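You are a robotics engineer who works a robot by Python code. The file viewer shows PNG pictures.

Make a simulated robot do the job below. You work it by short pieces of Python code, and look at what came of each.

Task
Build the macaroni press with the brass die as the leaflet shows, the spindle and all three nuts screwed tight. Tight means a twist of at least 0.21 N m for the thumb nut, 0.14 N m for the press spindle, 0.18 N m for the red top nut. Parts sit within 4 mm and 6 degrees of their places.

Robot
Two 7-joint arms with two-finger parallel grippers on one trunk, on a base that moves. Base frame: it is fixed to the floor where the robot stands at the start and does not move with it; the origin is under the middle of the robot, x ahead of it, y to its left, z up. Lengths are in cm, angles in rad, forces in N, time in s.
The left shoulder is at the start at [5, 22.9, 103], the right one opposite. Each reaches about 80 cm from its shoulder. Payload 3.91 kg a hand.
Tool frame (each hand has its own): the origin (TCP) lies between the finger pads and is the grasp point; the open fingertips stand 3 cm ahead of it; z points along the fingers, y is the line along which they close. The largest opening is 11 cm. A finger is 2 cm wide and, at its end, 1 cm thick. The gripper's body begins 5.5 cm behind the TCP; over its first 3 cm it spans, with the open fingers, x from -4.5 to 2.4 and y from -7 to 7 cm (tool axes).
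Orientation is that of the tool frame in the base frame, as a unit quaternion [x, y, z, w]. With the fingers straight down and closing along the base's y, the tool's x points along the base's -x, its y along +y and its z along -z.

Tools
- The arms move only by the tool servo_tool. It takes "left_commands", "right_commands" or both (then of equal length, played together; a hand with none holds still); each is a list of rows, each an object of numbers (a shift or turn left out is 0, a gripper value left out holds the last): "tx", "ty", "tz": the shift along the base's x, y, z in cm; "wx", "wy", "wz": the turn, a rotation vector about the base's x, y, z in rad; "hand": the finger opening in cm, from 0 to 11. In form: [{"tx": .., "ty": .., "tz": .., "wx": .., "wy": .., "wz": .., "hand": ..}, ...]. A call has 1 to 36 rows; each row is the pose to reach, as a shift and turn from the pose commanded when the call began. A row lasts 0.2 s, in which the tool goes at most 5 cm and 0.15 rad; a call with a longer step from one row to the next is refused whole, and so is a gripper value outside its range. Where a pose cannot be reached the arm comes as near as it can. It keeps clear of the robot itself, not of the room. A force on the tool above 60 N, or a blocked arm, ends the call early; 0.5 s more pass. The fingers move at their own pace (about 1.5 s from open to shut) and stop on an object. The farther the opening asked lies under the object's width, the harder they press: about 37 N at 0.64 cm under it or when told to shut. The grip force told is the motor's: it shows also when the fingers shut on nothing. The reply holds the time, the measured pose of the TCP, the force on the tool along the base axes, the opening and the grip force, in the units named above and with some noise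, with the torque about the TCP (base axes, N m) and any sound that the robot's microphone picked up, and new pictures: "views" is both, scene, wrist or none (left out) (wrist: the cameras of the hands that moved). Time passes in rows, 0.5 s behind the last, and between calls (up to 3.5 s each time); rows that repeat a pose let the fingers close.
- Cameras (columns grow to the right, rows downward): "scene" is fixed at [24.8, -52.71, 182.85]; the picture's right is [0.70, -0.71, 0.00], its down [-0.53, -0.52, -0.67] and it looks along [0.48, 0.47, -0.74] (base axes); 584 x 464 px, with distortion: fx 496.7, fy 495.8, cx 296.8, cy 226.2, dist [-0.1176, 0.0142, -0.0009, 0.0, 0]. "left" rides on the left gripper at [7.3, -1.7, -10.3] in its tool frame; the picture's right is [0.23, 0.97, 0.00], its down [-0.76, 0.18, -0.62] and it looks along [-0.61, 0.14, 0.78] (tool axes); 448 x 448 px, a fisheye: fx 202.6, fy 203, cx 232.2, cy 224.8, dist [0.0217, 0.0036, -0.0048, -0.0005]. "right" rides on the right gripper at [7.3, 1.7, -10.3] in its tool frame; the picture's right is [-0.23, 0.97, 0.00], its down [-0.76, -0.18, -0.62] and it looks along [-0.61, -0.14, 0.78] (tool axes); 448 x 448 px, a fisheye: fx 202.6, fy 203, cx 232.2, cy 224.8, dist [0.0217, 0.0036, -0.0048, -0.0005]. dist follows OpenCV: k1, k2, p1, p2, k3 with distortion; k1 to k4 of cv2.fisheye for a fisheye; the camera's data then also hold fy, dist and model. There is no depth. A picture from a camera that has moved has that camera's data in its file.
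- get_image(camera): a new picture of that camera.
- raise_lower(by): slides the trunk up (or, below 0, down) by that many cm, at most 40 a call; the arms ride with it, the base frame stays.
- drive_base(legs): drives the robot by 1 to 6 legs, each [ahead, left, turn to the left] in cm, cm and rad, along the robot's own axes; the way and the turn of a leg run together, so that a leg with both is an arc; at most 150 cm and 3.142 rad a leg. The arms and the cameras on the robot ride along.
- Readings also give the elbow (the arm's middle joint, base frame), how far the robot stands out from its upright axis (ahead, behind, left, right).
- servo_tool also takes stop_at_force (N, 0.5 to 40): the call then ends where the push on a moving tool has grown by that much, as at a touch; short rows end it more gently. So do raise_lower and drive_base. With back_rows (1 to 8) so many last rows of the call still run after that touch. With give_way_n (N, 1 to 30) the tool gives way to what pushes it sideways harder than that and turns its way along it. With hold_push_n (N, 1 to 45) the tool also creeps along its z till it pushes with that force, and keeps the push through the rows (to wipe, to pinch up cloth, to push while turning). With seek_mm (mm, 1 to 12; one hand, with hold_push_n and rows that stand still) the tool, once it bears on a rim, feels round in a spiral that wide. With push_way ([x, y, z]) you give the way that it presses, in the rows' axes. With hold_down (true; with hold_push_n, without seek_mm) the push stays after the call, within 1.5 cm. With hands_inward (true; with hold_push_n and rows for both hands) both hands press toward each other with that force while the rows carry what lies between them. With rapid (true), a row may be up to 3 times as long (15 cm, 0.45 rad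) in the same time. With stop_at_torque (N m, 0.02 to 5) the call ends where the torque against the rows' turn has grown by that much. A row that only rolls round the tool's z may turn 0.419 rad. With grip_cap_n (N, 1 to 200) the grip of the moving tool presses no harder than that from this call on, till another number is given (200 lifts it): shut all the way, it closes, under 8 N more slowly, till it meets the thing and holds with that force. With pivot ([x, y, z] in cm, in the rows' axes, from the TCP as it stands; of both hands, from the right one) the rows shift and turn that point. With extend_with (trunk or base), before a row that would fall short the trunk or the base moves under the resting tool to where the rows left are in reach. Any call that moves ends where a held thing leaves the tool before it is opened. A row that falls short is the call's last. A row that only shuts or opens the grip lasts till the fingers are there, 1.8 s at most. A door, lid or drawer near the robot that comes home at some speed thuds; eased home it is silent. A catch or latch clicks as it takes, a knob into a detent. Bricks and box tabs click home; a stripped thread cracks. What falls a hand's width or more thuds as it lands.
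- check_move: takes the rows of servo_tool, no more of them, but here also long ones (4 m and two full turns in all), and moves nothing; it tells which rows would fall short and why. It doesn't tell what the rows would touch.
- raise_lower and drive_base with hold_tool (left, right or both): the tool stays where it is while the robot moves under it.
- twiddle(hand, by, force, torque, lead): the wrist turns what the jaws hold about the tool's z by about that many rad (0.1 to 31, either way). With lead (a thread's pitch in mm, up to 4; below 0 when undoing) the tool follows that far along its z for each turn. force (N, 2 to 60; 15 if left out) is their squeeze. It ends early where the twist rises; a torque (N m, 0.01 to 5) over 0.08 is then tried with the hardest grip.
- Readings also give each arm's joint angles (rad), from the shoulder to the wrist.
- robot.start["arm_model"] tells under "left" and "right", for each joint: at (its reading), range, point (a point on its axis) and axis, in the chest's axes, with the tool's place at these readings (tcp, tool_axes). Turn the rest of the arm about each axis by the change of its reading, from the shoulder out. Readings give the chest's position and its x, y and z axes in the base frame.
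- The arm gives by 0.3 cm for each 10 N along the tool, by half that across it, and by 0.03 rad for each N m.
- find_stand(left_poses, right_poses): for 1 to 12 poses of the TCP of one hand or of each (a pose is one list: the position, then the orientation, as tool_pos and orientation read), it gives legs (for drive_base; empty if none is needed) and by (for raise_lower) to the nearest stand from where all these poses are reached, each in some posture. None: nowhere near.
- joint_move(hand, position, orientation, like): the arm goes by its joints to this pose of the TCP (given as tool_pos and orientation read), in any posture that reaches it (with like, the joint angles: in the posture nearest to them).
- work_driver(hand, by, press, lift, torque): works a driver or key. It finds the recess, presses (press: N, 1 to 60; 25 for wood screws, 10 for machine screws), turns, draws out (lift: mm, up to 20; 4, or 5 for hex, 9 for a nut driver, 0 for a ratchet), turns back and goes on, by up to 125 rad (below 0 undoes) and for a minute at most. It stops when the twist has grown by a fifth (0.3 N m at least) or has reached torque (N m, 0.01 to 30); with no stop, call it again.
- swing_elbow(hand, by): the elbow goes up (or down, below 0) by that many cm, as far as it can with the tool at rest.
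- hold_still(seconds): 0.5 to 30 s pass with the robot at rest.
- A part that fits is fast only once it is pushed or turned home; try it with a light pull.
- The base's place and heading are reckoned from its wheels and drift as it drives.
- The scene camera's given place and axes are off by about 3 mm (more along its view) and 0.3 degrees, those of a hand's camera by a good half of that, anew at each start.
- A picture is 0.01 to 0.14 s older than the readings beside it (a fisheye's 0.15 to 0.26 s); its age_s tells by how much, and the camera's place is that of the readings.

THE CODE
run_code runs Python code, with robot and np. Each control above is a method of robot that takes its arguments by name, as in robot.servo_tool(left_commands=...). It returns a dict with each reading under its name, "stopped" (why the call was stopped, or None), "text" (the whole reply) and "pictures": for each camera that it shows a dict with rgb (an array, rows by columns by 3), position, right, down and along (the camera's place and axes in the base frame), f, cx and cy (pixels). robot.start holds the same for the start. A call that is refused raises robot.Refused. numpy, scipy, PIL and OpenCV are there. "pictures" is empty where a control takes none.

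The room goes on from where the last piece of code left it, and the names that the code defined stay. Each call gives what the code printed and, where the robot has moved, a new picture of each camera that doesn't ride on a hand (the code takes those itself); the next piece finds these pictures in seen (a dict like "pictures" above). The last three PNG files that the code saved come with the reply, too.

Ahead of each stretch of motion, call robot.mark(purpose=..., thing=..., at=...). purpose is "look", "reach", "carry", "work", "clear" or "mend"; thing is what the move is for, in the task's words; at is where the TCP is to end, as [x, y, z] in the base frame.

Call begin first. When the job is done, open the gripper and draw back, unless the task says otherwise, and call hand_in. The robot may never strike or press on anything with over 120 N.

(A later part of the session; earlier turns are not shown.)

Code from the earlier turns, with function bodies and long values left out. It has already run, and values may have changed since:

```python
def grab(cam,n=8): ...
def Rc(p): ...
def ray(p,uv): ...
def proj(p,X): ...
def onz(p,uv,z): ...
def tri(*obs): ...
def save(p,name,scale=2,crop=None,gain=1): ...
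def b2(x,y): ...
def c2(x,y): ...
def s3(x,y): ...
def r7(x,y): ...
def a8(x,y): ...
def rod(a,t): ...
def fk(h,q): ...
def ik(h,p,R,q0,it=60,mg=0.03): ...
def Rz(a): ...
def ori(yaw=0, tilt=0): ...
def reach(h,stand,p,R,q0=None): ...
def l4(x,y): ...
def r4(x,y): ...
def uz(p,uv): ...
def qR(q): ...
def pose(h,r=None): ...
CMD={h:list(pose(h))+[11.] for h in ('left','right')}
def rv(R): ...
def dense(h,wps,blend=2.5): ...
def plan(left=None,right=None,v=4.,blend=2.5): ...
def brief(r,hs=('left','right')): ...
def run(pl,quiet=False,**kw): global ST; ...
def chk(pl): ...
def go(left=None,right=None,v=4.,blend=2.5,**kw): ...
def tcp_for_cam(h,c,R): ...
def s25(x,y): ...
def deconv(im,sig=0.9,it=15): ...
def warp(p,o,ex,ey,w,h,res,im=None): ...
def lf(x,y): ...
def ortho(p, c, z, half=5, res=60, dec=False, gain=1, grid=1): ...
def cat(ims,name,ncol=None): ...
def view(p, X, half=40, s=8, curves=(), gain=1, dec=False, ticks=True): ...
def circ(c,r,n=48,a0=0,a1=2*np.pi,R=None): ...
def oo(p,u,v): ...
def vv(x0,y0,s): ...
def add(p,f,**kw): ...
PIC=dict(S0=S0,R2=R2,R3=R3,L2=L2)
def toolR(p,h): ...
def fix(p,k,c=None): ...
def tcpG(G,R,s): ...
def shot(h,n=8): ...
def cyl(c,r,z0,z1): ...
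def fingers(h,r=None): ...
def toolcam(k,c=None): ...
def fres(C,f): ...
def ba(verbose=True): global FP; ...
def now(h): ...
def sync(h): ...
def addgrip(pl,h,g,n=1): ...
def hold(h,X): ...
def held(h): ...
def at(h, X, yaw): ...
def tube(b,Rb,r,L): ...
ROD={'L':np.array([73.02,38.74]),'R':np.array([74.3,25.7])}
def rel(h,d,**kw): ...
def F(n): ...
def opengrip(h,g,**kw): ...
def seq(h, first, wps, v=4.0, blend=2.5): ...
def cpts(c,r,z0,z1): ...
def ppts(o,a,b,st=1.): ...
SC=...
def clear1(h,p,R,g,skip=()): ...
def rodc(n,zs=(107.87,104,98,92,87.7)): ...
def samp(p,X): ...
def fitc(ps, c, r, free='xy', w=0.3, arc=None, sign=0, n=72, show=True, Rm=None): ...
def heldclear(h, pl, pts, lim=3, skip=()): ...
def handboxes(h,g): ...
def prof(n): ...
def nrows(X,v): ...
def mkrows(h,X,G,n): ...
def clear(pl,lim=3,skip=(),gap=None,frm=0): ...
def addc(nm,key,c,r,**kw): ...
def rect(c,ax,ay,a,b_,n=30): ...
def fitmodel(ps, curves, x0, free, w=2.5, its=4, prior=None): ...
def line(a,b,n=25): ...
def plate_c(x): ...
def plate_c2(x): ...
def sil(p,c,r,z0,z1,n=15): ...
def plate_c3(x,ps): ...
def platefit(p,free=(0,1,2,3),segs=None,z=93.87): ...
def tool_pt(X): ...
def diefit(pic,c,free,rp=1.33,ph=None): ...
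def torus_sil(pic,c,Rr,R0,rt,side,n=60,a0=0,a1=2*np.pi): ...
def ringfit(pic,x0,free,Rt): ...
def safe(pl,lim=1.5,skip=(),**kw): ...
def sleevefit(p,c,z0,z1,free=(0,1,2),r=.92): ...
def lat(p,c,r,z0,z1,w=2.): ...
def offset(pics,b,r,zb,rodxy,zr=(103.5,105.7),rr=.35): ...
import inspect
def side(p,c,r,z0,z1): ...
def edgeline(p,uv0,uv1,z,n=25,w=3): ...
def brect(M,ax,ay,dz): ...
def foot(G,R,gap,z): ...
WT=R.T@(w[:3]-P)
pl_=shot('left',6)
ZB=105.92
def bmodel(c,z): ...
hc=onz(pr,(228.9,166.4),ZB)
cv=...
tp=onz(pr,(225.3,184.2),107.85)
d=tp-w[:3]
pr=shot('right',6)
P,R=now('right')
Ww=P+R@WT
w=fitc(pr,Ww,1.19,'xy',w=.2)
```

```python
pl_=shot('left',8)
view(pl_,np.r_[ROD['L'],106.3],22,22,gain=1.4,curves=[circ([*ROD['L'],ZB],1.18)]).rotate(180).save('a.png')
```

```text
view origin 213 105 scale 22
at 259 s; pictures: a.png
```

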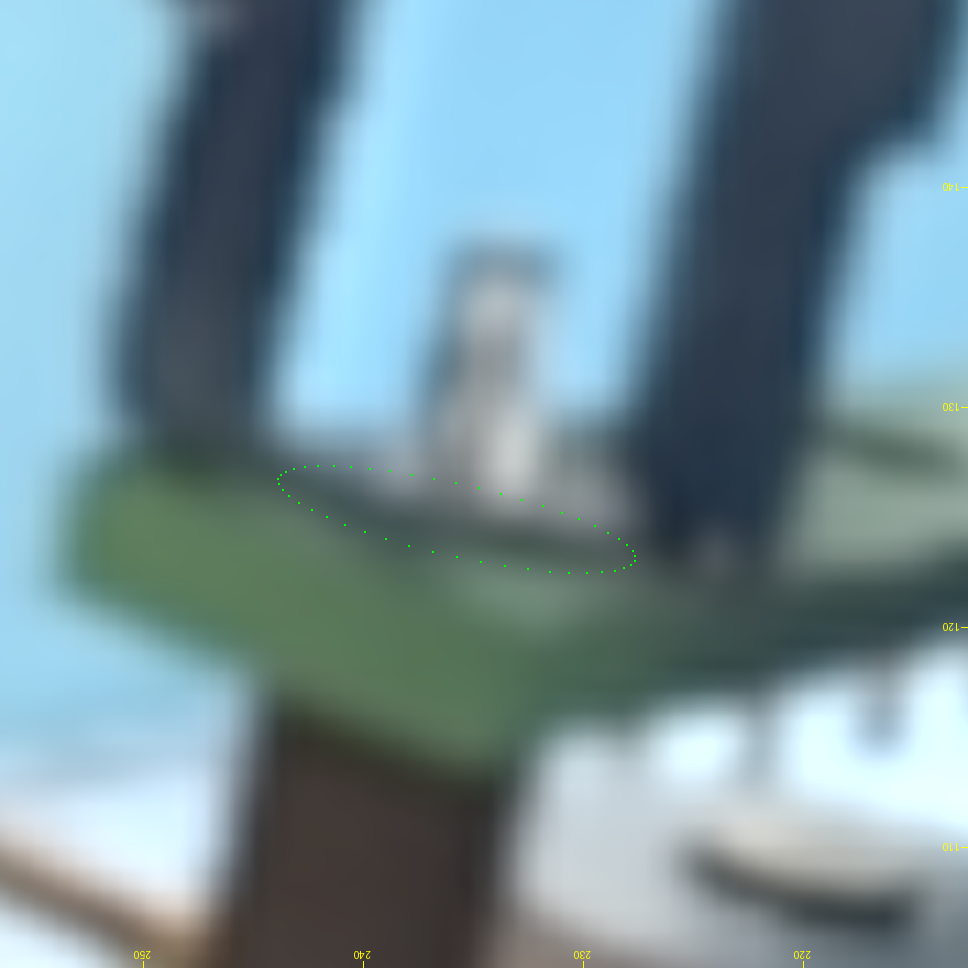

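```python
d=-.07*R[:,1]-.04*R[:,0]; d[2]=0
z0=CMD['right'][0][2]
r=run(plan(right=[rel('right',d+[0,0,0]),rel('right',d+[0,0,-.6])],v=.15,blend=0),stop_at_force=4)
pr=shot('right',6); sync('right'); P,R=now('right'); Ww=P+R@WT; print(z0,P)
pl_=shot('left',8)
a=view(pr,Ww,30,12,curves=[circ(Ww,1.19),circ([*Ww[:2],107.85],.31)])
b=view(pl_,np.r_[ROD['L'],106.3],20,18,gain=1.4,curves=[circ([*ROD['L'],ZB],1.18)]).rotate(180)
cat([a,b],'a.png')
```

```text
right [73.34, 38.36, 108.9] [0.402, 0.916, 0.002, 0.002] F [-0.4, 1.2, 0.3] T [0.01, 0.03, 0.0] gap 2.31 18.0 q [1.73, -0.141, -1.634, 0.806, -1.403, 1.618, -0.81] elb [69.36, 8.61, 126.39]
t 260.4 chest [30.98, 4.02, 121.46] stopped: stopped in row 5 (right hand): the force on the tool changed by as much as was asked; the commanded pose now lies on the row's line, as far along as the tool got ["right joints allow a turn about the tool's z of: [3.84, -2.094]", 'stops so far: 1', "stopped in row 5 (right hand): the force on the tool changed by as much as was asked; the commanded pose now lies on the row's line, as far along as the tool got"]
109.14330385627007 [ 73.44  38.17 108.97]
view origin 196 155 scale 12
view origin 215 107 scale 18
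at 260 s; pictures: scene, a.png
```

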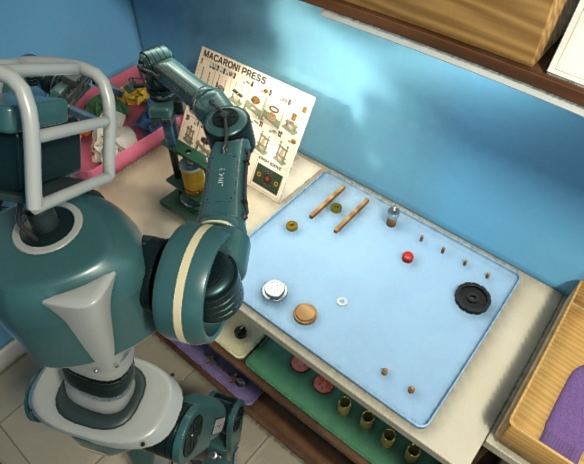

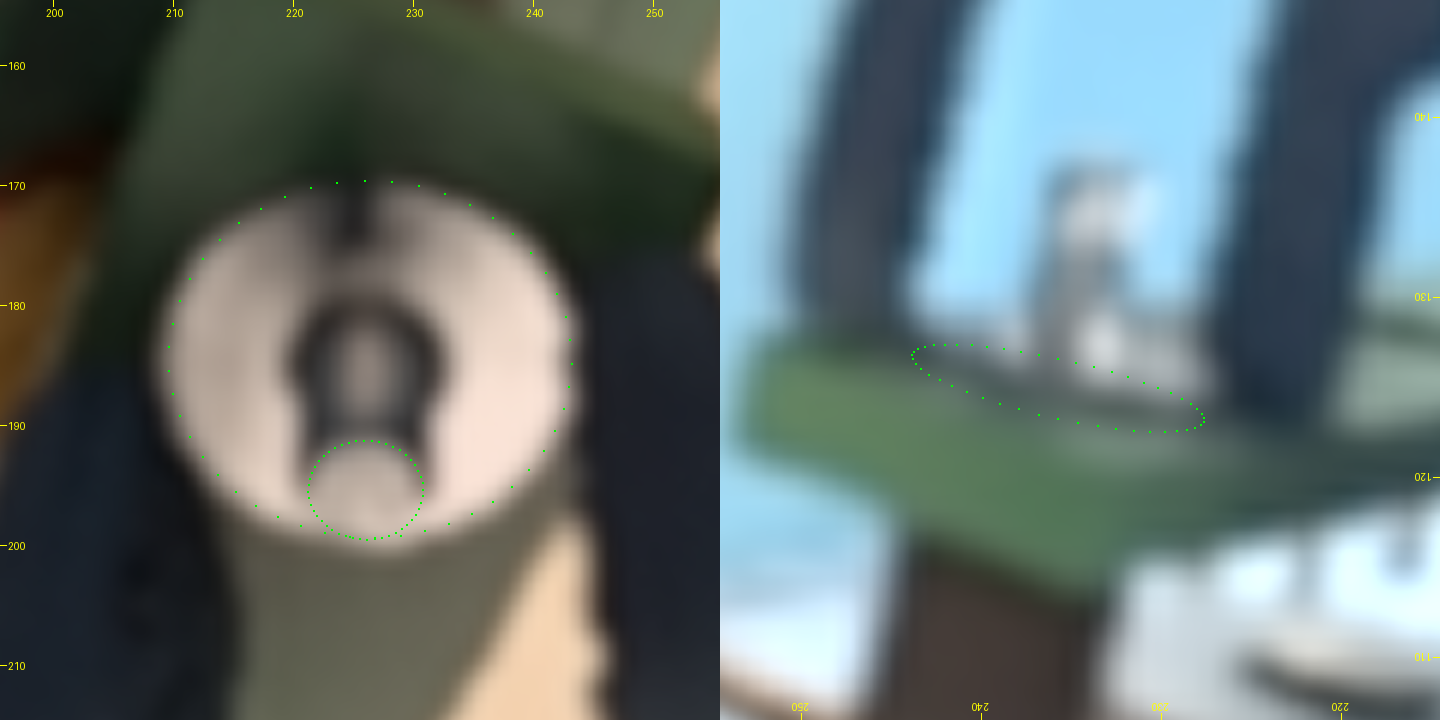

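```python
P,R,_=CMD['right']
Rw=ori(-.83,0)
wps=[(P+[0,0,4],None,None),(np.array([75.5,18,112.5]),None,None),(np.array([78.2,-8,102.]),Rw,None),(np.array([78.2,-15.22,93.]),Rw,None)]
pl=seq('right',3.4,wps,v=4.4)
safe(pl,lim=.6,skip=('bridge',))
robot.mark(purpose='reach',thing='second washer',at=[78.2,-15.22,89.6])
r=run(pl)
pw=shot('right',6); sync('right'); P,R=now('right')
w=fitc(pw,[78.2,-15.22,86.98],1.18,'xyr',w=.35); print(R.T@(w[:3]-P))
pl_=shot('left',8)
a=view(pw,w[:3],60,6,curves=[circ(w[:3],w[3])])
b=view(pl_,np.r_[ROD['L'],106.3],20,18,gain=1.4,curves=[circ([*ROD['L'],ZB],1.18)]).rotate(180)
cat([a,b],'a.png')
```

```text
right clearances {'rodL': (1.1, 'tip+', 3), 'lgL': (1.3, 'tip+', 1), 'rodR': (1.8, 'tip-', 6)}
18 rows: every row is in reach
right [78.07, -15.08, 92.98] [0.401, 0.916, -0.001, -0.001] F [-0.1, 1.0, -0.8] T [-0.02, -0.03, -0.02] gap 3.4 0.0 q [1.452, 1.656, -1.799, 2.154, -1.754, 1.279, -1.236] elb [63.13, -39.52, 121.13]
t 264.6 chest [30.82, 4.05, 121.26] stopped: None ["right joints allow a turn about the tool's z of: [4.189, -1.745]", 'stops so far: 1']
circle [78.038, -15.351, 86.98, 1.164] n 72 mad 0.014
[ 0.13 -0.1   5.9 ]
view origin 167 114 scale 6
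view origin 215 107 scale 18
at 265 s; pictures: scene, a.png
```

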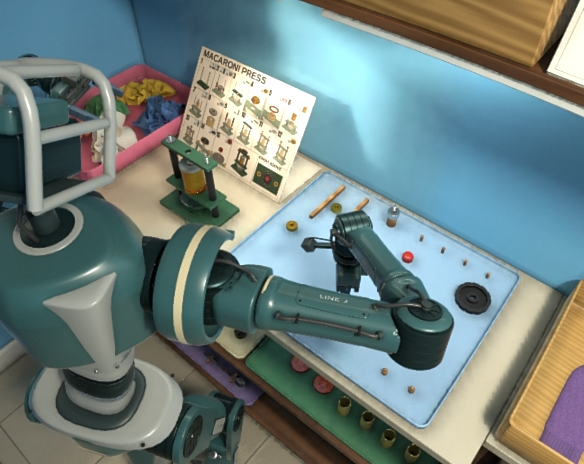

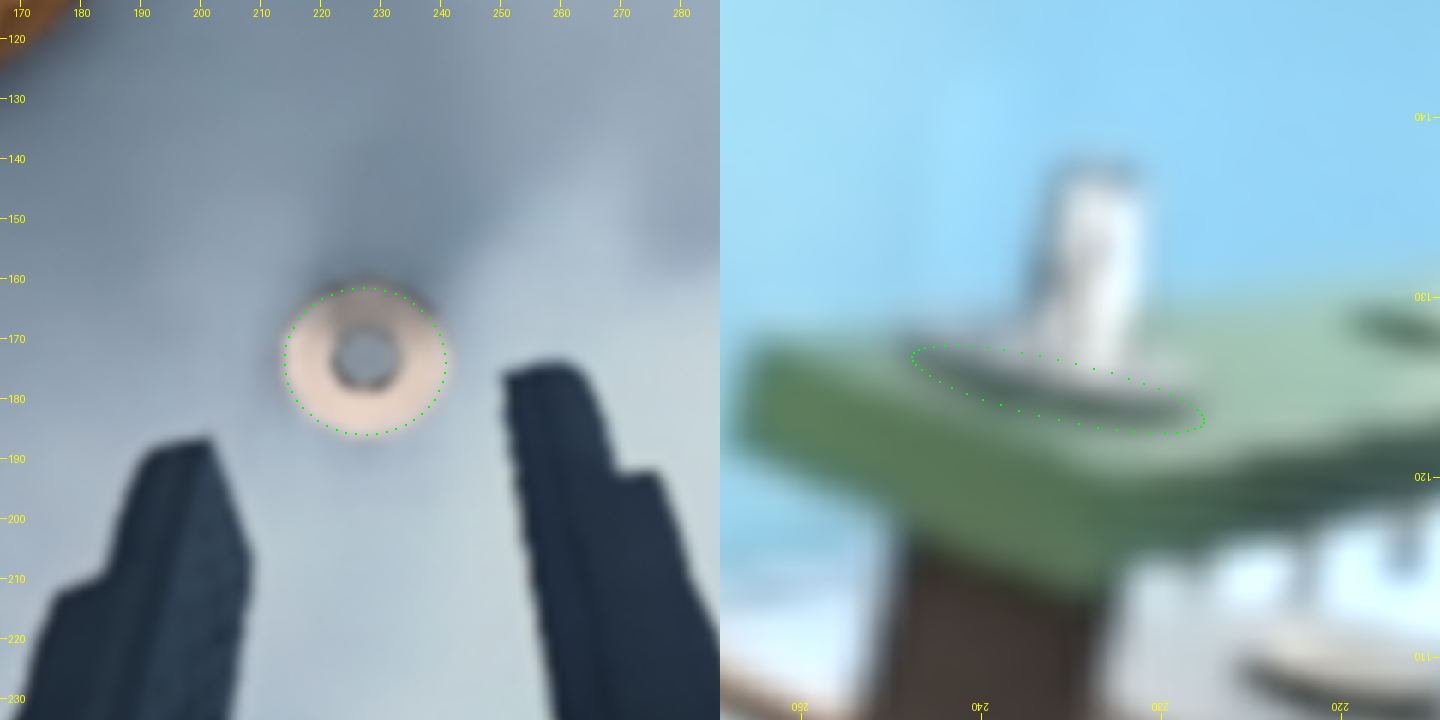

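```python
G=np.r_[w[:2],89.5]-.2*R[:,0]
r=run(plan(right=[(G+[0,0,.9],Rw,None),(G+[0,0,-.4],Rw,None)],v=.5,blend=0),stop_at_force=4)
r=run({'right_commands':[dict(tz=.04),dict(tz=.04,hand=0)]},grip_cap_n=20)
pw3=shot('right',8); sync('right'); P,R=now('right')
w=fitc(pw3,w[:3],1.18,'xyr',w=.25); print(R.T@(w[:3]-P))
view(pw3,w[:3],45,9,curves=[circ(w[:3],w[3])],gain=1.0).save('a.png')
```

```text
right [78.2, -15.25, 89.54] [0.401, 0.916, 0.004, 0.0] F [0.3, -0.3, 1.0] T [0.0, 0.0, -0.01] gap 3.4 0.1 q [1.382, 1.62, -1.847, 2.112, -1.815, 1.166, -1.216] elb [63.86, -38.98, 120.29]
t 267.3 chest [30.81, 4.05, 121.25] stopped: stopped in row 10 (right hand): the force on the tool changed by as much as was asked; the commanded pose now lies on the row's line, as far along as the tool got ["right joints allow a turn about the tool's z of: [4.189, -1.745]", 'stops so far: 1', "stopped in row 10 (right hand): the force on the tool changed by as much as was asked; the commanded pose now lies on the row's line, as far along as the tool got"]
right [78.14, -15.24, 89.45] [0.401, 0.916, 0.004, 0.0] F [0.6, 0.0, 0.0] T [-0.01, 0.01, 0.02] gap 2.29 18.0 q [1.381, 1.621, -1.847, 2.117, -1.817, 1.166, -1.215] elb [64.22, -39.28, 120.58]
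t 268.5 chest [30.83, 4.05, 121.26] stopped: None ["right joints allow a turn about the tool's z of: [4.189, -1.745]", 'stops so far: 1']
circle [78.084, -15.34, 86.98, 1.189] n 72 mad 0.019
[ 0.16 -0.03  2.68]
view origin 183 147 scale 9
at 269 s; pictures: scene, a.png
```

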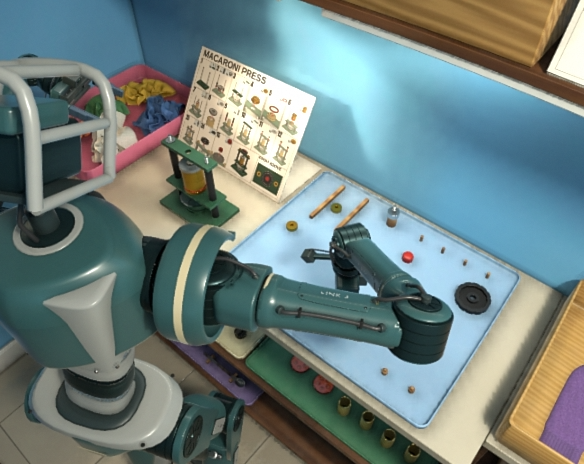

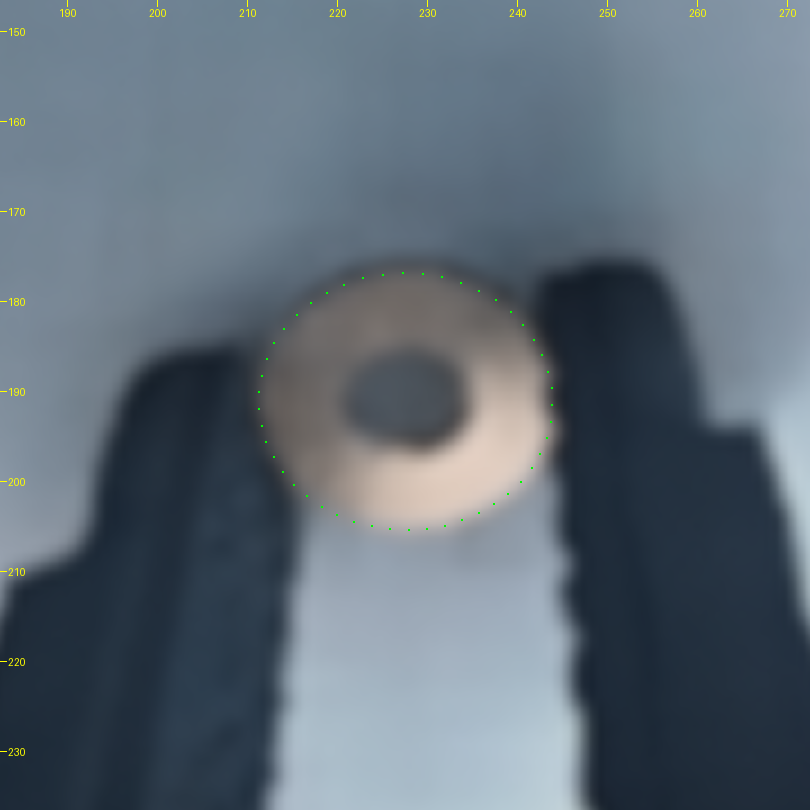

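```python
WT=R.T@(onz(pw3,np.array(proj(pw3,w[:3])).ravel(),P[2]-2.6)-P); print(WT)
Rp=ori(-.83,0)
Tg=np.r_[np.array(ROD['R'])+[.04,0],108.6]-Rp@WT; print(Tg)
pl=plan(right=[(P+[0,0,4],None,None),(np.array([76.5,8,109.]),Rp,None),(Tg+[.5,-4,1.3],Rp,None),(Tg,Rp,None)],v=4.4)
safe(pl,lim=.4,gap=2.3,skip=('table',))
robot.mark(purpose='carry',thing='second washer',at=[float(v) for v in np.round(Tg-[0,0,2.3],2)])
r=run(pl)
pr=shot('right',6); pl_=shot('left',6)
sync('right'); P,R=now('right'); Ww=P+R@WT
w=fitc(pr,Ww,1.19,'xy',w=.2); print(Ww,R.T@(w[:3]-P))
a=view(pr,Ww,30,12,curves=[circ(w[:3],1.19),circ([*w[:2],107.85],.31),circ([*w[:2],ZB],.49)]); b=view(pl_,Ww,20,18).rotate(180)
cat([a,b],'a.png')
```

```text
[ 0.19 -0.02  2.6 ]
[ 74.38  25.47 111.2 ]
right clearances {'rodR': (0.6, 'tip+', 14), 'bridge': (2.3, 'tip+', 14)}
14 rows: every row is in reach
right [74.39, 25.66, 110.92] [0.401, 0.916, 0.001, 0.0] F [-0.3, 0.0, 0.3] T [0.02, -0.02, -0.01] gap 2.29 17.6 q [1.738, 0.332, -1.527, 1.477, -1.422, 1.681, -0.602] elb [76.44, -4.2, 126.31]
t 271.7 chest [30.84, 3.99, 121.4] stopped: None ["right joints allow a turn about the tool's z of: [3.665, -2.269]", 'stops so far: 1']
circle [74.348, 25.591, 108.45, 1.19] n 60 mad 0.024
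[ 74.35  25.56 108.45] [0.21 0.   2.6 ]
view origin 198 162 scale 12
view origin 179 122 scale 18
at 272 s; pictures: scene, a.png
```

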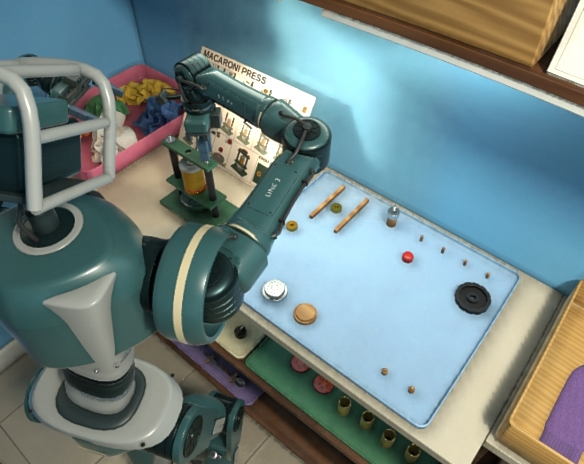

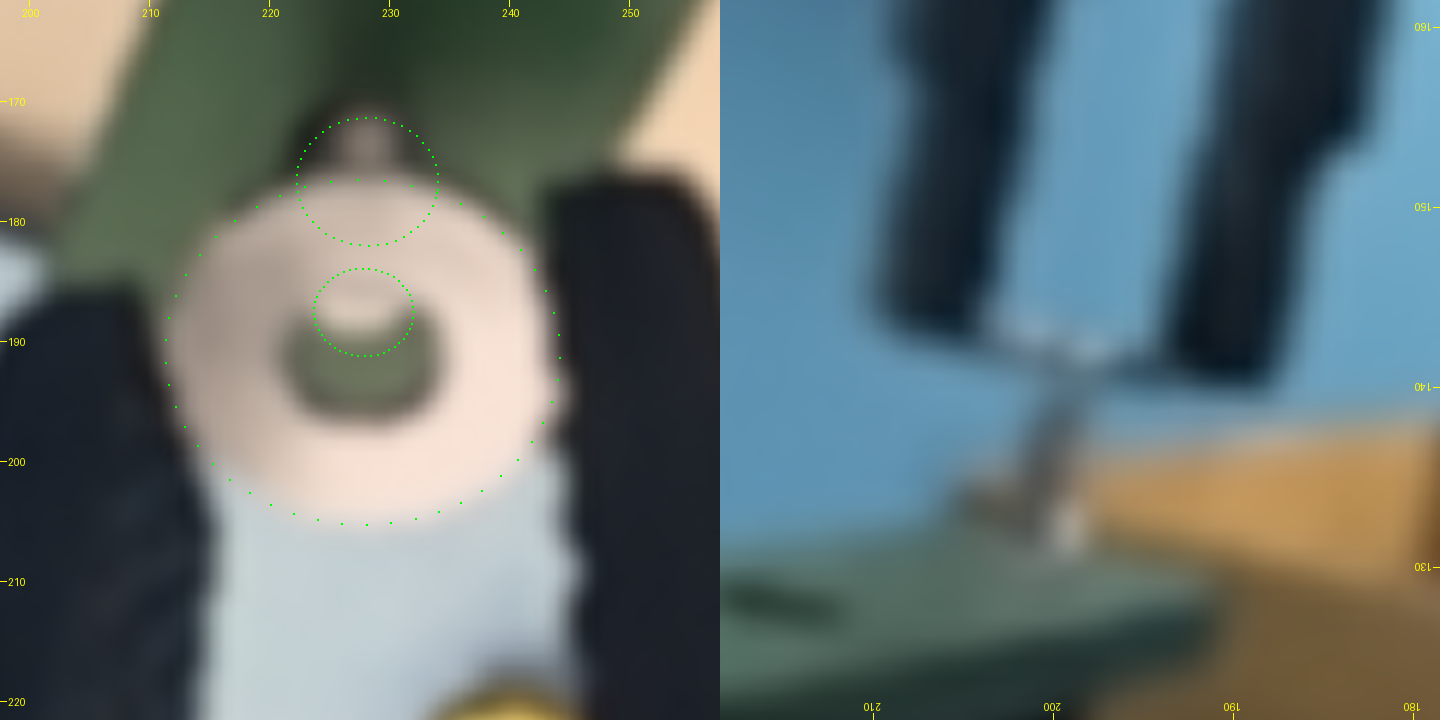

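```python
d=.15*R[:,0]-.03*R[:,1]; d[2]=0
r=run(plan(right=[rel('right',d+[0,0,-.05]),rel('right',d+[0,0,-2.7])],v=.35,blend=0),stop_at_force=4)
pr=shot('right',6); sync('right'); P,R=now('right'); Ww=P+R@WT; print(P)
pl_=shot('left',8)
a=view(pr,Ww,30,12,curves=[circ(Ww,1.19),circ([*Ww[:2],107.85],.31)])
b=view(pl_,np.r_[ROD['R'],106.3],20,18,gain=1.4,curves=[circ([*ROD['R'],ZB],1.18)]).rotate(180)
cat([a,b],'a.png')
```

```text
right [74.21, 25.72, 108.81] [0.402, 0.916, 0.002, 0.0] F [0.0, -0.7, 0.6] T [0.0, 0.01, 0.04] gap 2.33 18.1 q [1.705, 0.339, -1.545, 1.499, -1.452, 1.648, -0.59] elb [76.82, -4.19, 125.53]
t 274.3 chest [30.85, 3.97, 121.39] stopped: stopped in row 10 (right hand): the force on the tool changed by as much as was asked; the commanded pose now lies on the row's line, as far along as the tool got ["right joints allow a turn about the tool's z of: [3.665, -2.269]", 'stops so far: 1', "stopped in row 10 (right hand): the force on the tool changed by as much as was asked; the commanded pose now lies on the row's line, as far along as the tool got"]
[ 74.33  25.45 108.99]
view origin 198 162 scale 12
view origin 181 112 scale 18
at 274 s; pictures: scene, a.png
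```

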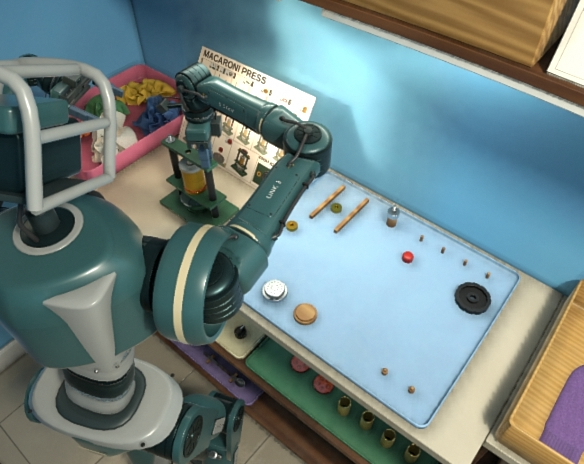

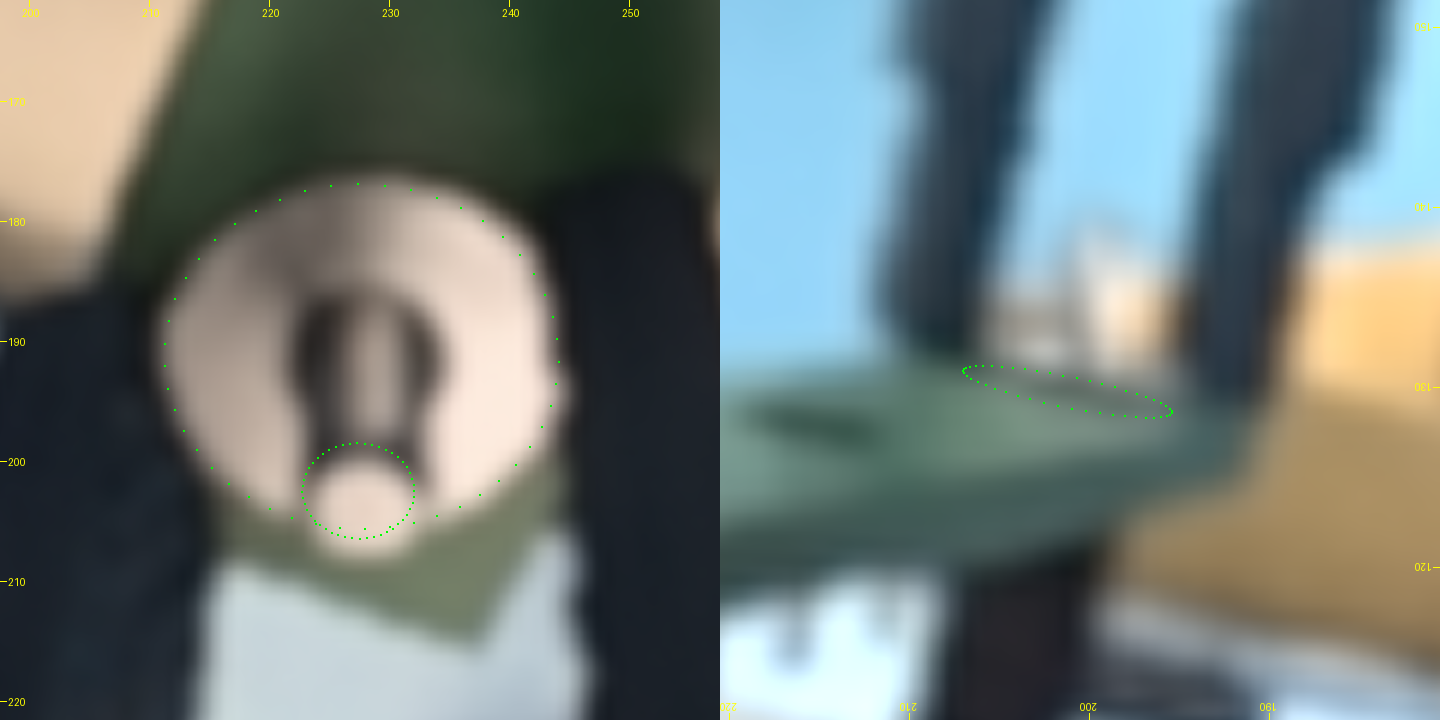

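```python
P,R,_=CMD['right']
Rn=ori(.65,0)
wps=[(P+[0,0,3.6],None,None),(np.array([81,15,110.]),ori(-.1,0),4.4),(np.array([85.87,8.96,94.]),Rn,4.6)]
pl=seq('right',3.4,wps,v=4.4)
safe(pl,lim=.6,skip=('bridge',))
robot.mark(purpose='reach',thing='first thumb nut',at=[85.87,8.96,89.9])
r=run(pl)
pn=shot('right',6); sync('right'); P,R=now('right')
view(pn,[85.87,8.96,87.6],50,9).save('a.png')
```

```text
right clearances {'rodR': (1.3, 'tip+', 3), 'lgR': (1.3, 'tip-', 1)}
15 rows: every row is in reach
right [85.77, 9.11, 93.77] [-0.317, 0.949, -0.004, 0.001] F [0.6, 0.3, 0.3] T [0.0, 0.01, 0.0] gap 4.6 0.0 q [1.412, 0.824, -1.621, 1.606, -1.689, 1.415, -2.435] elb [77.53, -19.16, 117.75]
t 278.1 chest [30.8, 4.06, 121.56] stopped: None ["right joints allow a turn about the tool's z of: [5.411, -0.524]", 'stops so far: 1']
view origin 181 122 scale 9
at 278 s; pictures: scene, a.png
```

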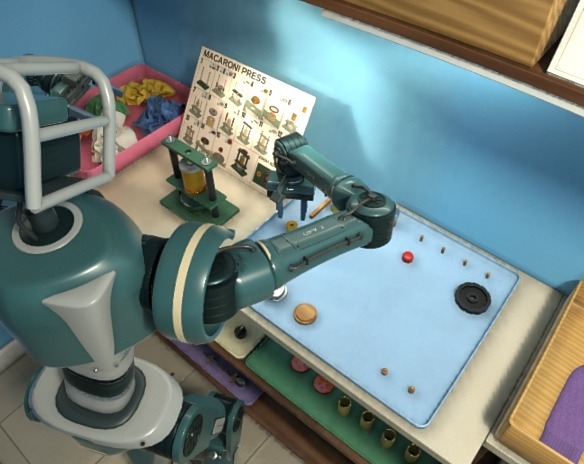

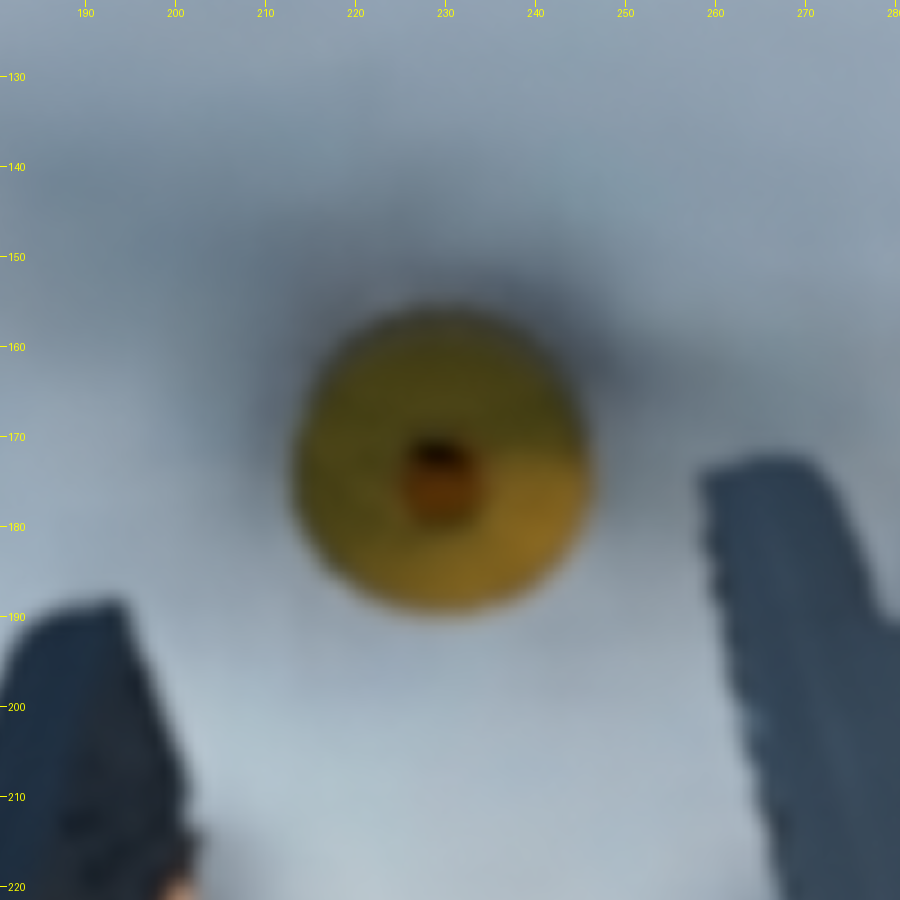

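```python
N1=np.array([85.87,8.96,88.0]); N2=np.array([98.78,5.14,88.0])
def best(X,k=6):
    cand=[]
    for kk in PIC:
        try:
            p=F(kk); uv=np.array(proj(p,X)).ravel(); d=np.linalg.norm(p['position']-X)
            if 15<uv[0]<433 and 12<uv[1]<433 and (X-p['position'])@p['along']>0: cand.append((round(float(d),1),kk,np.round(uv),np.round(p['position'])))
        except Exception as e: pass
    return sorted(cand,key=lambda c:c[0])[:k]
for c in best(N1,10): print(c)
ks=[c[1] for c in best(N1,6)]
cat([view(F(k),N1,25,9) for k in ks],'a.png',3)
```

```text
(14.2, 'R44', array([327.,  41.]), array([ 80.,  11., 101.]))
(17.8, 'R72', array([231., 174.]), array([ 79.,   6., 104.]))
(18.9, 'R43', array([301.,  50.]), array([ 80.,  11., 106.]))
(27.5, 'R28', array([ 28., 211.]), array([104.,  -7., 101.]))
(28.5, 'R13', array([ 71., 211.]), array([61., 21., 96.]))
(28.9, 'R62', array([371., 285.]), array([ 61.,  17., 100.]))
(29.1, 'R63', array([371., 287.]), array([ 61.,  17., 100.]))
(29.6, 'R60', array([367., 278.]), array([ 61.,  17., 101.]))
(29.6, 'R61', array([367., 281.]), array([ 61.,  17., 101.]))
(30.2, 'R59', array([395., 215.]), array([ 63.,  18., 105.]))
view origin 302 16 scale 9
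view origin 206 149 scale 9
view origin 276 25 scale 9
view origin 3 186 scale 9
view origin 46 186 scale 9
view origin 346 260 scale 9
at 278 s; pictures: a.png
```

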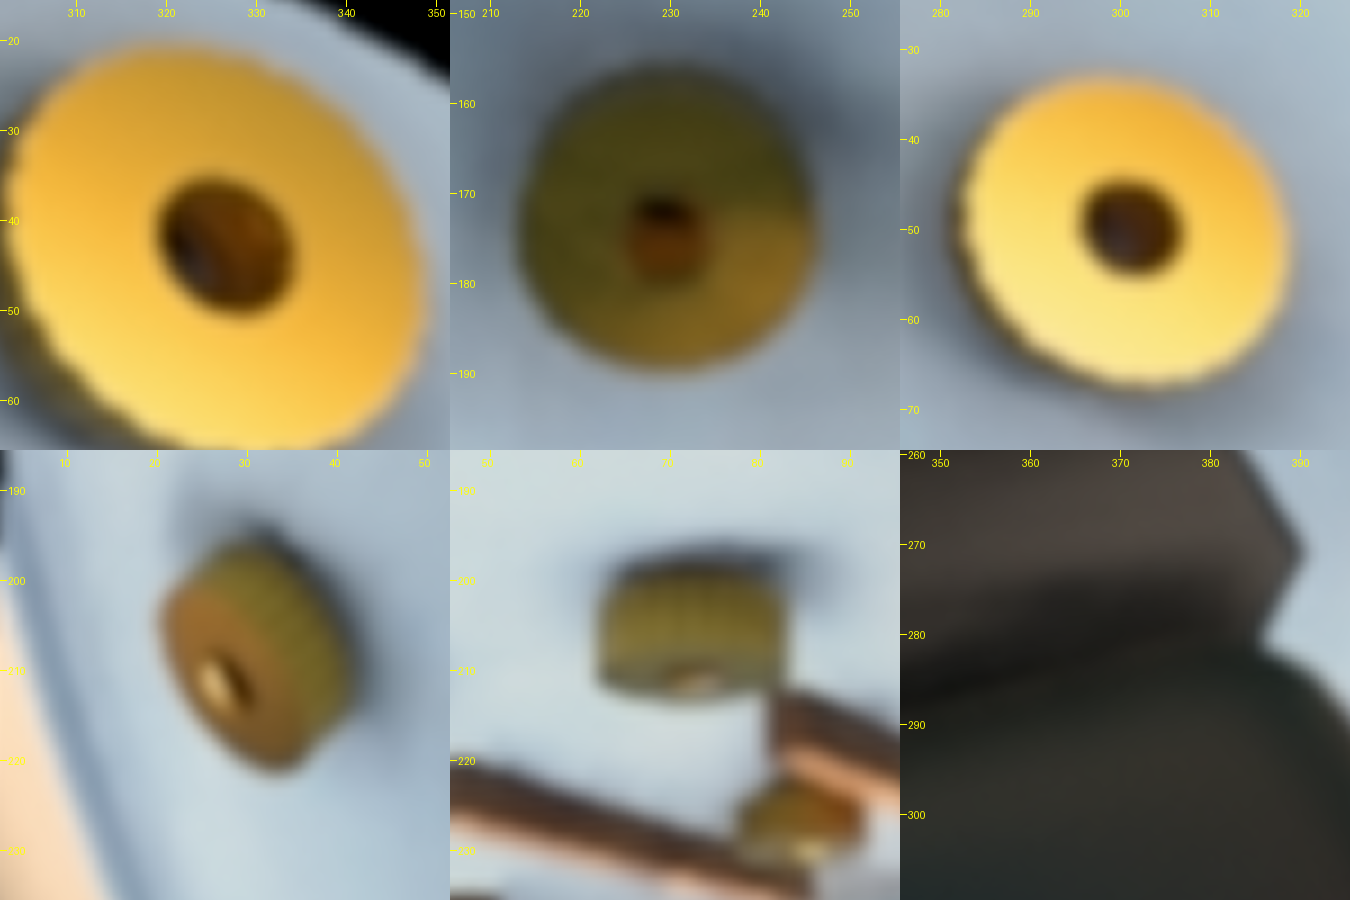

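```python
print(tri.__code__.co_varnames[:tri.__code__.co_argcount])
n=fitc(pn,onz(pn,(229.7,175.2),88.0),.45,'xyr',w=.15)
a0=np.arctan2(*(n[:2]-pn['position'][:2])[::-1])
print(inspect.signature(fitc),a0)
n_=fitc(pn,n[:3],1.5,'xyr',w=.2,arc=(a0-1.7,a0+1.7))
for k in ('R44','R43','R28'):
    fitc(F(k),N1,1.5,'xyr',w=.3)
view(pn,n[:3],25,16,curves=[circ(n[:3],n[3]),circ(n_[:3],n_[3]),circ(n_[:3]-[0,0,1.3],n_[3])],gain=1.6).save('a.png')
```

```text
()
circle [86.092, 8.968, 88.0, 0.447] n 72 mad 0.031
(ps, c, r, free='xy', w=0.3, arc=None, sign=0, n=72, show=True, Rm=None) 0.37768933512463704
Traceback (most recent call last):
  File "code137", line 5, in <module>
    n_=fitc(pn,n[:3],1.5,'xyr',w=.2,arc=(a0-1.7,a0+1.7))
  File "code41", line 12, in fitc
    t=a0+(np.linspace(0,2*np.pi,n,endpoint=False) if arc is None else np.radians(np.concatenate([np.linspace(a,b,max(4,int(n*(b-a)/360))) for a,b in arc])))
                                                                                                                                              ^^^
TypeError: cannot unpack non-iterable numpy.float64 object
at 278 s; pictures: none, as the robot has not moved
```

```python
for arc in ([(-100,100)],[(80,280)]):
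    n_=fitc(pn,n[:3],1.5,'xyr',w=.2,arc=arc)
for k in ('R44','R43','R28'):
    fitc(F(k),N1,1.5,'xyr',w=.3)
view(pn,n[:3],25,16,curves=[circ(n[:3],n[3]),circ(n[:3],1.5),circ(n[:3]-[0,0,1.3],1.5)],gain=1.6).save('a.png')
```

```text
circle [85.662, 8.766, 88.0, 1.387] n 40 mad 0.015
circle [86.022, 8.914, 88.0, 1.477] n 40 mad 0.01
circle [85.738, 8.864, 88.0, 1.506] n 72 mad 0.008
circle [85.858, 8.949, 88.0, 1.501] n 72 mad 0.013
circle [85.918, 8.885, 88.0, 1.474] n 55 mad 0.042
view origin 205 151 scale 16
at 278 s; pictures: a.png
```

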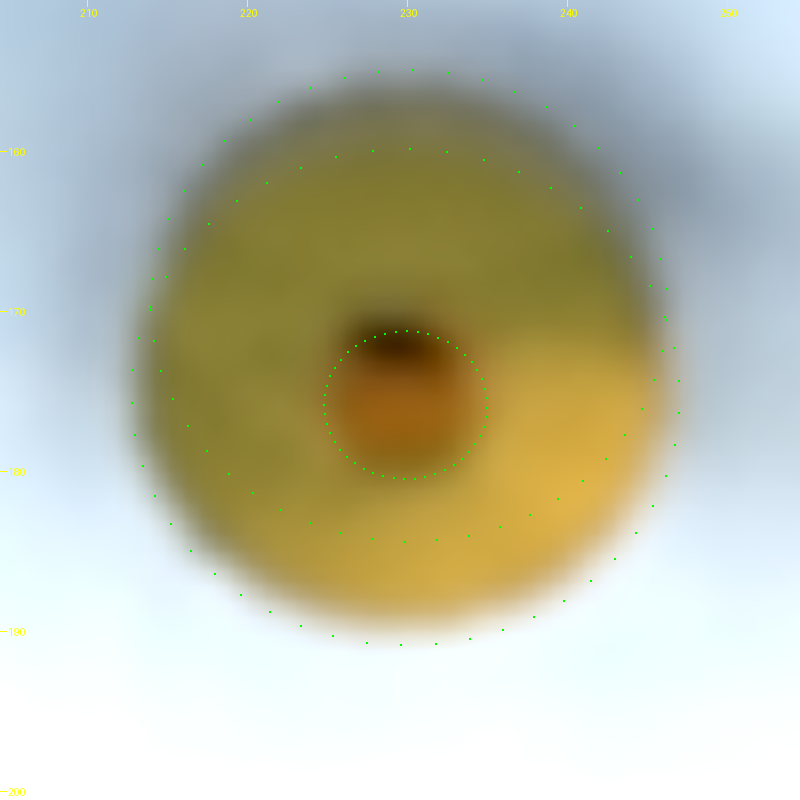

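```python
G=np.array([86.0,8.9,89.9])
r=run(plan(right=[(G+[0,0,1],Rn,4.0),(G,Rn,4.0)],v=1.5,blend=0),stop_at_force=5)
def nutfit(p,X,r=1.5,show=True):
    return fitc(p,X,r,'xyr',w=.2,arc=[(85,275)],show=show), fitc(p,X,r,'xy',w=.2,arc=[(85,275)],show=show)
pn2=shot('right',6); sync('right'); P,R=now('right')
n1_,n2_=nutfit(pn2,[86.0,8.9,88.0]); print(P, R.T@(n2_[:3]-P))
view(pn2,n2_[:3],35,11,curves=[circ(n2_[:3],1.5),circ(n2_[:3],.45),circ(n2_[:3]-[0,0,1.3],1.5)],gain=1.5).save('a.png')
```

```text
right [85.89, 9.28, 89.79] [-0.319, 0.948, 0.0, -0.004] F [-0.3, 0.3, 0.4] T [-0.02, 0.04, 0.03] gap 4.04 0.1 q [1.342, 0.798, -1.641, 1.552, -1.724, 1.339, -2.457] elb [77.16, -18.48, 116.14]
t 280.1 chest [30.8, 4.06, 121.56] stopped: None ["right joints allow a turn about the tool's z of: [5.411, -0.524]", 'stops so far: 1']
circle [85.986, 8.901, 88.0, 1.452] n 38 mad 0.01
circle [85.924, 8.88, 88.0, 1.5] n 38 mad 0.02
[86.08  9.12 90.05] [ 0.26 -0.1   2.05]
view origin 191 160 scale 11
at 280 s; pictures: scene, a.png
```

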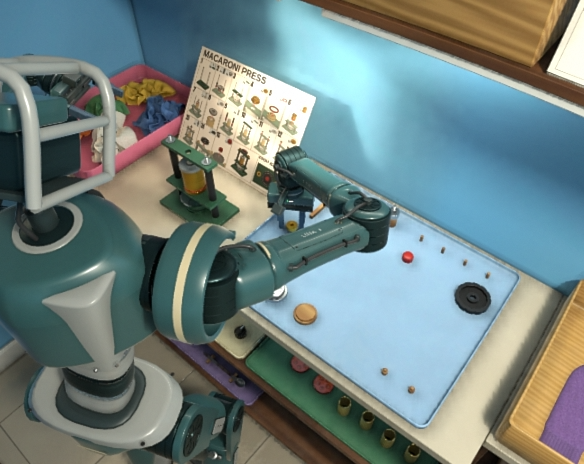

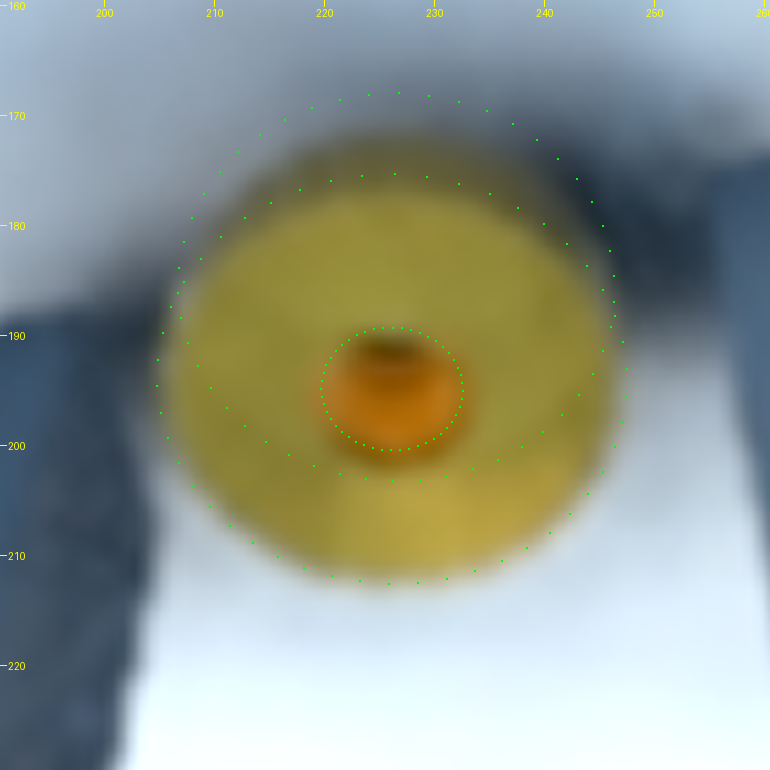

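```python
d=.2*R[:,0]-.08*R[:,1]
r=run({'right_commands':[dict(tx=d[0],ty=d[1],tz=0),dict(tx=d[0],ty=d[1],tz=0),dict(tx=d[0],ty=d[1],tz=0,hand=0)]},grip_cap_n=25)
pn2=shot('right',8); sync('right'); P,R=now('right')
n1_,n2_=nutfit(pn2,[85.99,8.9,88.0],1.45); print(P, R.T@(n1_[:3]-P))
view(pn2,n2_[:3],35,11,curves=[circ(n1_[:3],n1_[3]),circ(n1_[:3],.45)],gain=1.5).save('a.png')
```

```text
right [85.73, 9.19, 89.87] [-0.319, 0.948, 0.0, -0.003] F [0.1, -0.7, -0.6] T [0.02, 0.0, -0.03] gap 2.89 22.2 q [1.34, 0.805, -1.641, 1.564, -1.728, 1.337, -2.452] elb [77.06, -18.58, 115.98]
t 281.5 chest [30.8, 4.06, 121.56] stopped: None ['left_mean force: [0.04, 0.25, -0.34]', 'right_mean force: [-0.16, 0.16, 0.24]', "right joints allow a turn about the tool's z of: [5.411, -0.524]", 'stops so far: 1']
circle [86.022, 9.013, 88.0, 1.489] n 38 mad 0.014
circle [86.065, 9.038, 88.0, 1.45] n 38 mad 0.018
[85.9   8.93 90.02] [-0.15 -0.01  2.02]
view origin 194 165 scale 11
at 282 s; pictures: scene, a.png
```

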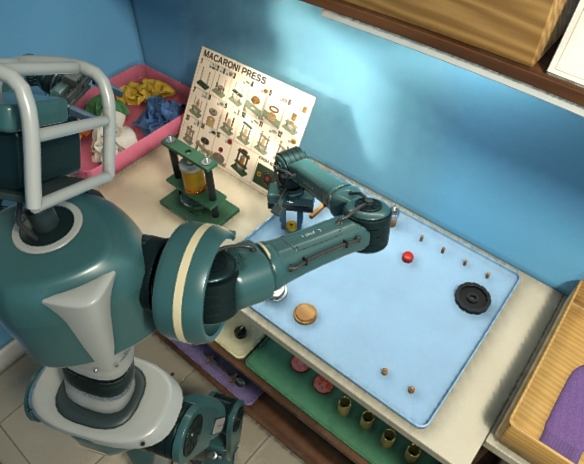

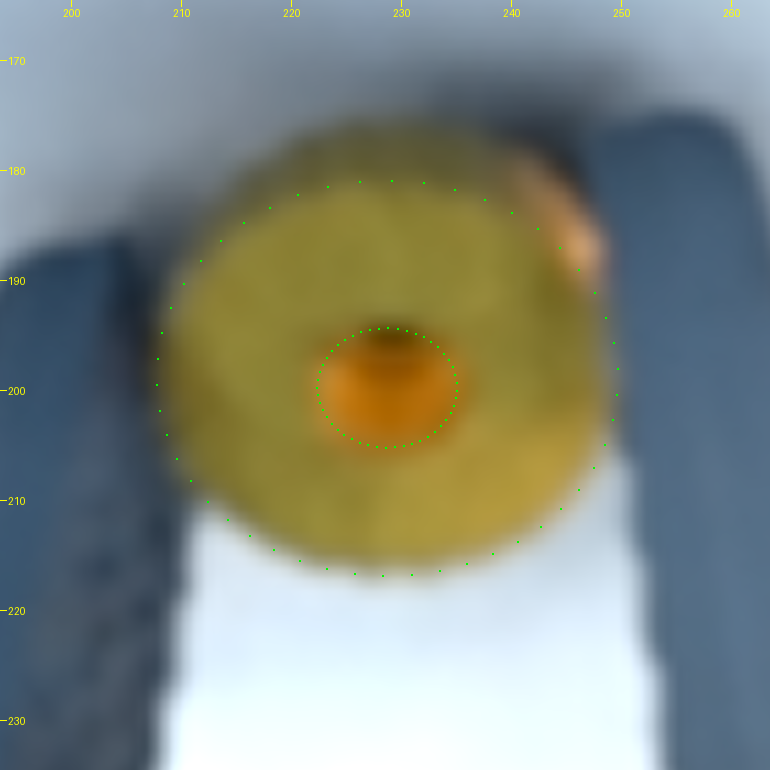

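```python
NT=np.array([-.11,0,1.95])
Rp=ori(.65,0)
Tg=np.r_[np.array(ROD['L'])+[.03,0],107.85+2.0+1.3]-Rp@NT; print(Tg)
pl=plan(right=[(P+[0,0,4],None,None),(np.array([81.5,21,111.]),Rp,None),(Tg+[2,-4,.8],Rp,None),(Tg,Rp,None)],v=4.4)
safe(pl,lim=1,gap=2.9,skip=('table',))
robot.mark(purpose='carry',thing='first thumb nut',at=[float(v) for v in np.round(Tg-[0,0,2.0],2)])
r=run(pl)
pr=shot('right',8); pl_=shot('left',8)
sync('right'); P,R=now('right'); Nw=P+R@NT
n1_,n2_=nutfit(pr,Nw,1.48); print(Nw,R.T@(n1_[:3]-P))
a=view(pr,Nw-[0,0,2],36,10,curves=[circ(Nw,1.48),circ([*Nw[:2],107.85],.31),circ([*Nw[:2],106.2],.37),circ([*Nw[:2],106.2],1.18)],gain=1.3); b=view(pl_,Nw-[0,0,2],24,15).rotate(180)
cat([a,b],'a.png')
```

```text
[ 72.91  38.65 113.1 ]
right clearances {'n1': (-0.1, 'tip+', 1), 'rodL': (2.4, 'tip+', 13), 'rodR': (2.9, 'tip+', 9)}
13 rows: every row is in reach
Traceback (most recent call last):
  File "code141", line 5, in <module>
    safe(pl,lim=1,gap=2.9,skip=('table',))
    ~~~~^^^^^^^^^^^^^^^^^^^^^^^^^^^^^^^^^^
  File "code86", line 4, in safe
    assert m>=lim and r['text'].startswith('every row')
           ^^^^^^^^^^^^^^^^^^^^^^^^^^^^^^^^^^^^^^^^^^^^
AssertionError
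at 282 s; pictures: scene
```

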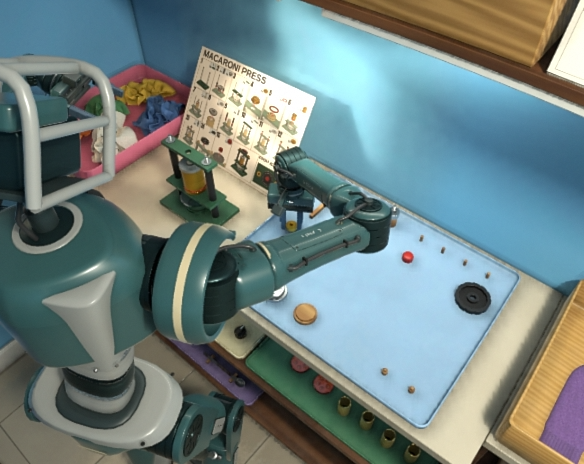

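```python
SC.pop('n1')
safe(pl,lim=1,gap=2.9,skip=('table',))
robot.mark(purpose='carry',thing='first thumb nut',at=[float(v) for v in np.round(Tg-[0,0,2.0],2)])
r=run(pl)
pr=shot('right',8); pl_=shot('left',8)
sync('right'); P,R=now('right'); Nw=P+R@NT
n1_,n2_=nutfit(pr,Nw,1.48); print(Nw,R.T@(n1_[:3]-P))
a=view(pr,Nw-[0,0,2],36,10,curves=[circ(Nw,1.48),circ([*Nw[:2],107.85],.31),circ([*Nw[:2],106.2],.37),circ([*Nw[:2],106.2],1.18)],gain=1.3); b=view(pl_,Nw-[0,0,2],24,15).rotate(180)
cat([a,b],'a.png')
```

```text
right clearances {'rodL': (2.4, 'tip+', 13), 'rodR': (2.9, 'tip+', 9)}
13 rows: every row is in reach
right [72.84, 38.81, 113.19] [-0.324, 0.946, 0.001, -0.001] F [0.2, -0.4, 0.0] T [-0.02, -0.01, 0.0] gap 2.89 21.4 q [1.763, -0.194, -1.499, 0.71, -1.473, 1.735, -2.325] elb [68.24, 9.58, 126.61]
t 284.5 chest [30.77, 4.08, 121.06] stopped: None ["right joints allow a turn about the tool's z of: [5.236, -0.698]", 'stops so far: 1']
circle [73.057, 38.775, 111.088, 1.494] n 38 mad 0.039
circle [73.073, 38.78, 111.088, 1.48] n 38 mad 0.036
[ 73.01  38.77 111.09] [-0.15 -0.02  1.95]
view origin 193 151 scale 10
view origin 207 122 scale 15
at 285 s; pictures: scene, a.png
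```

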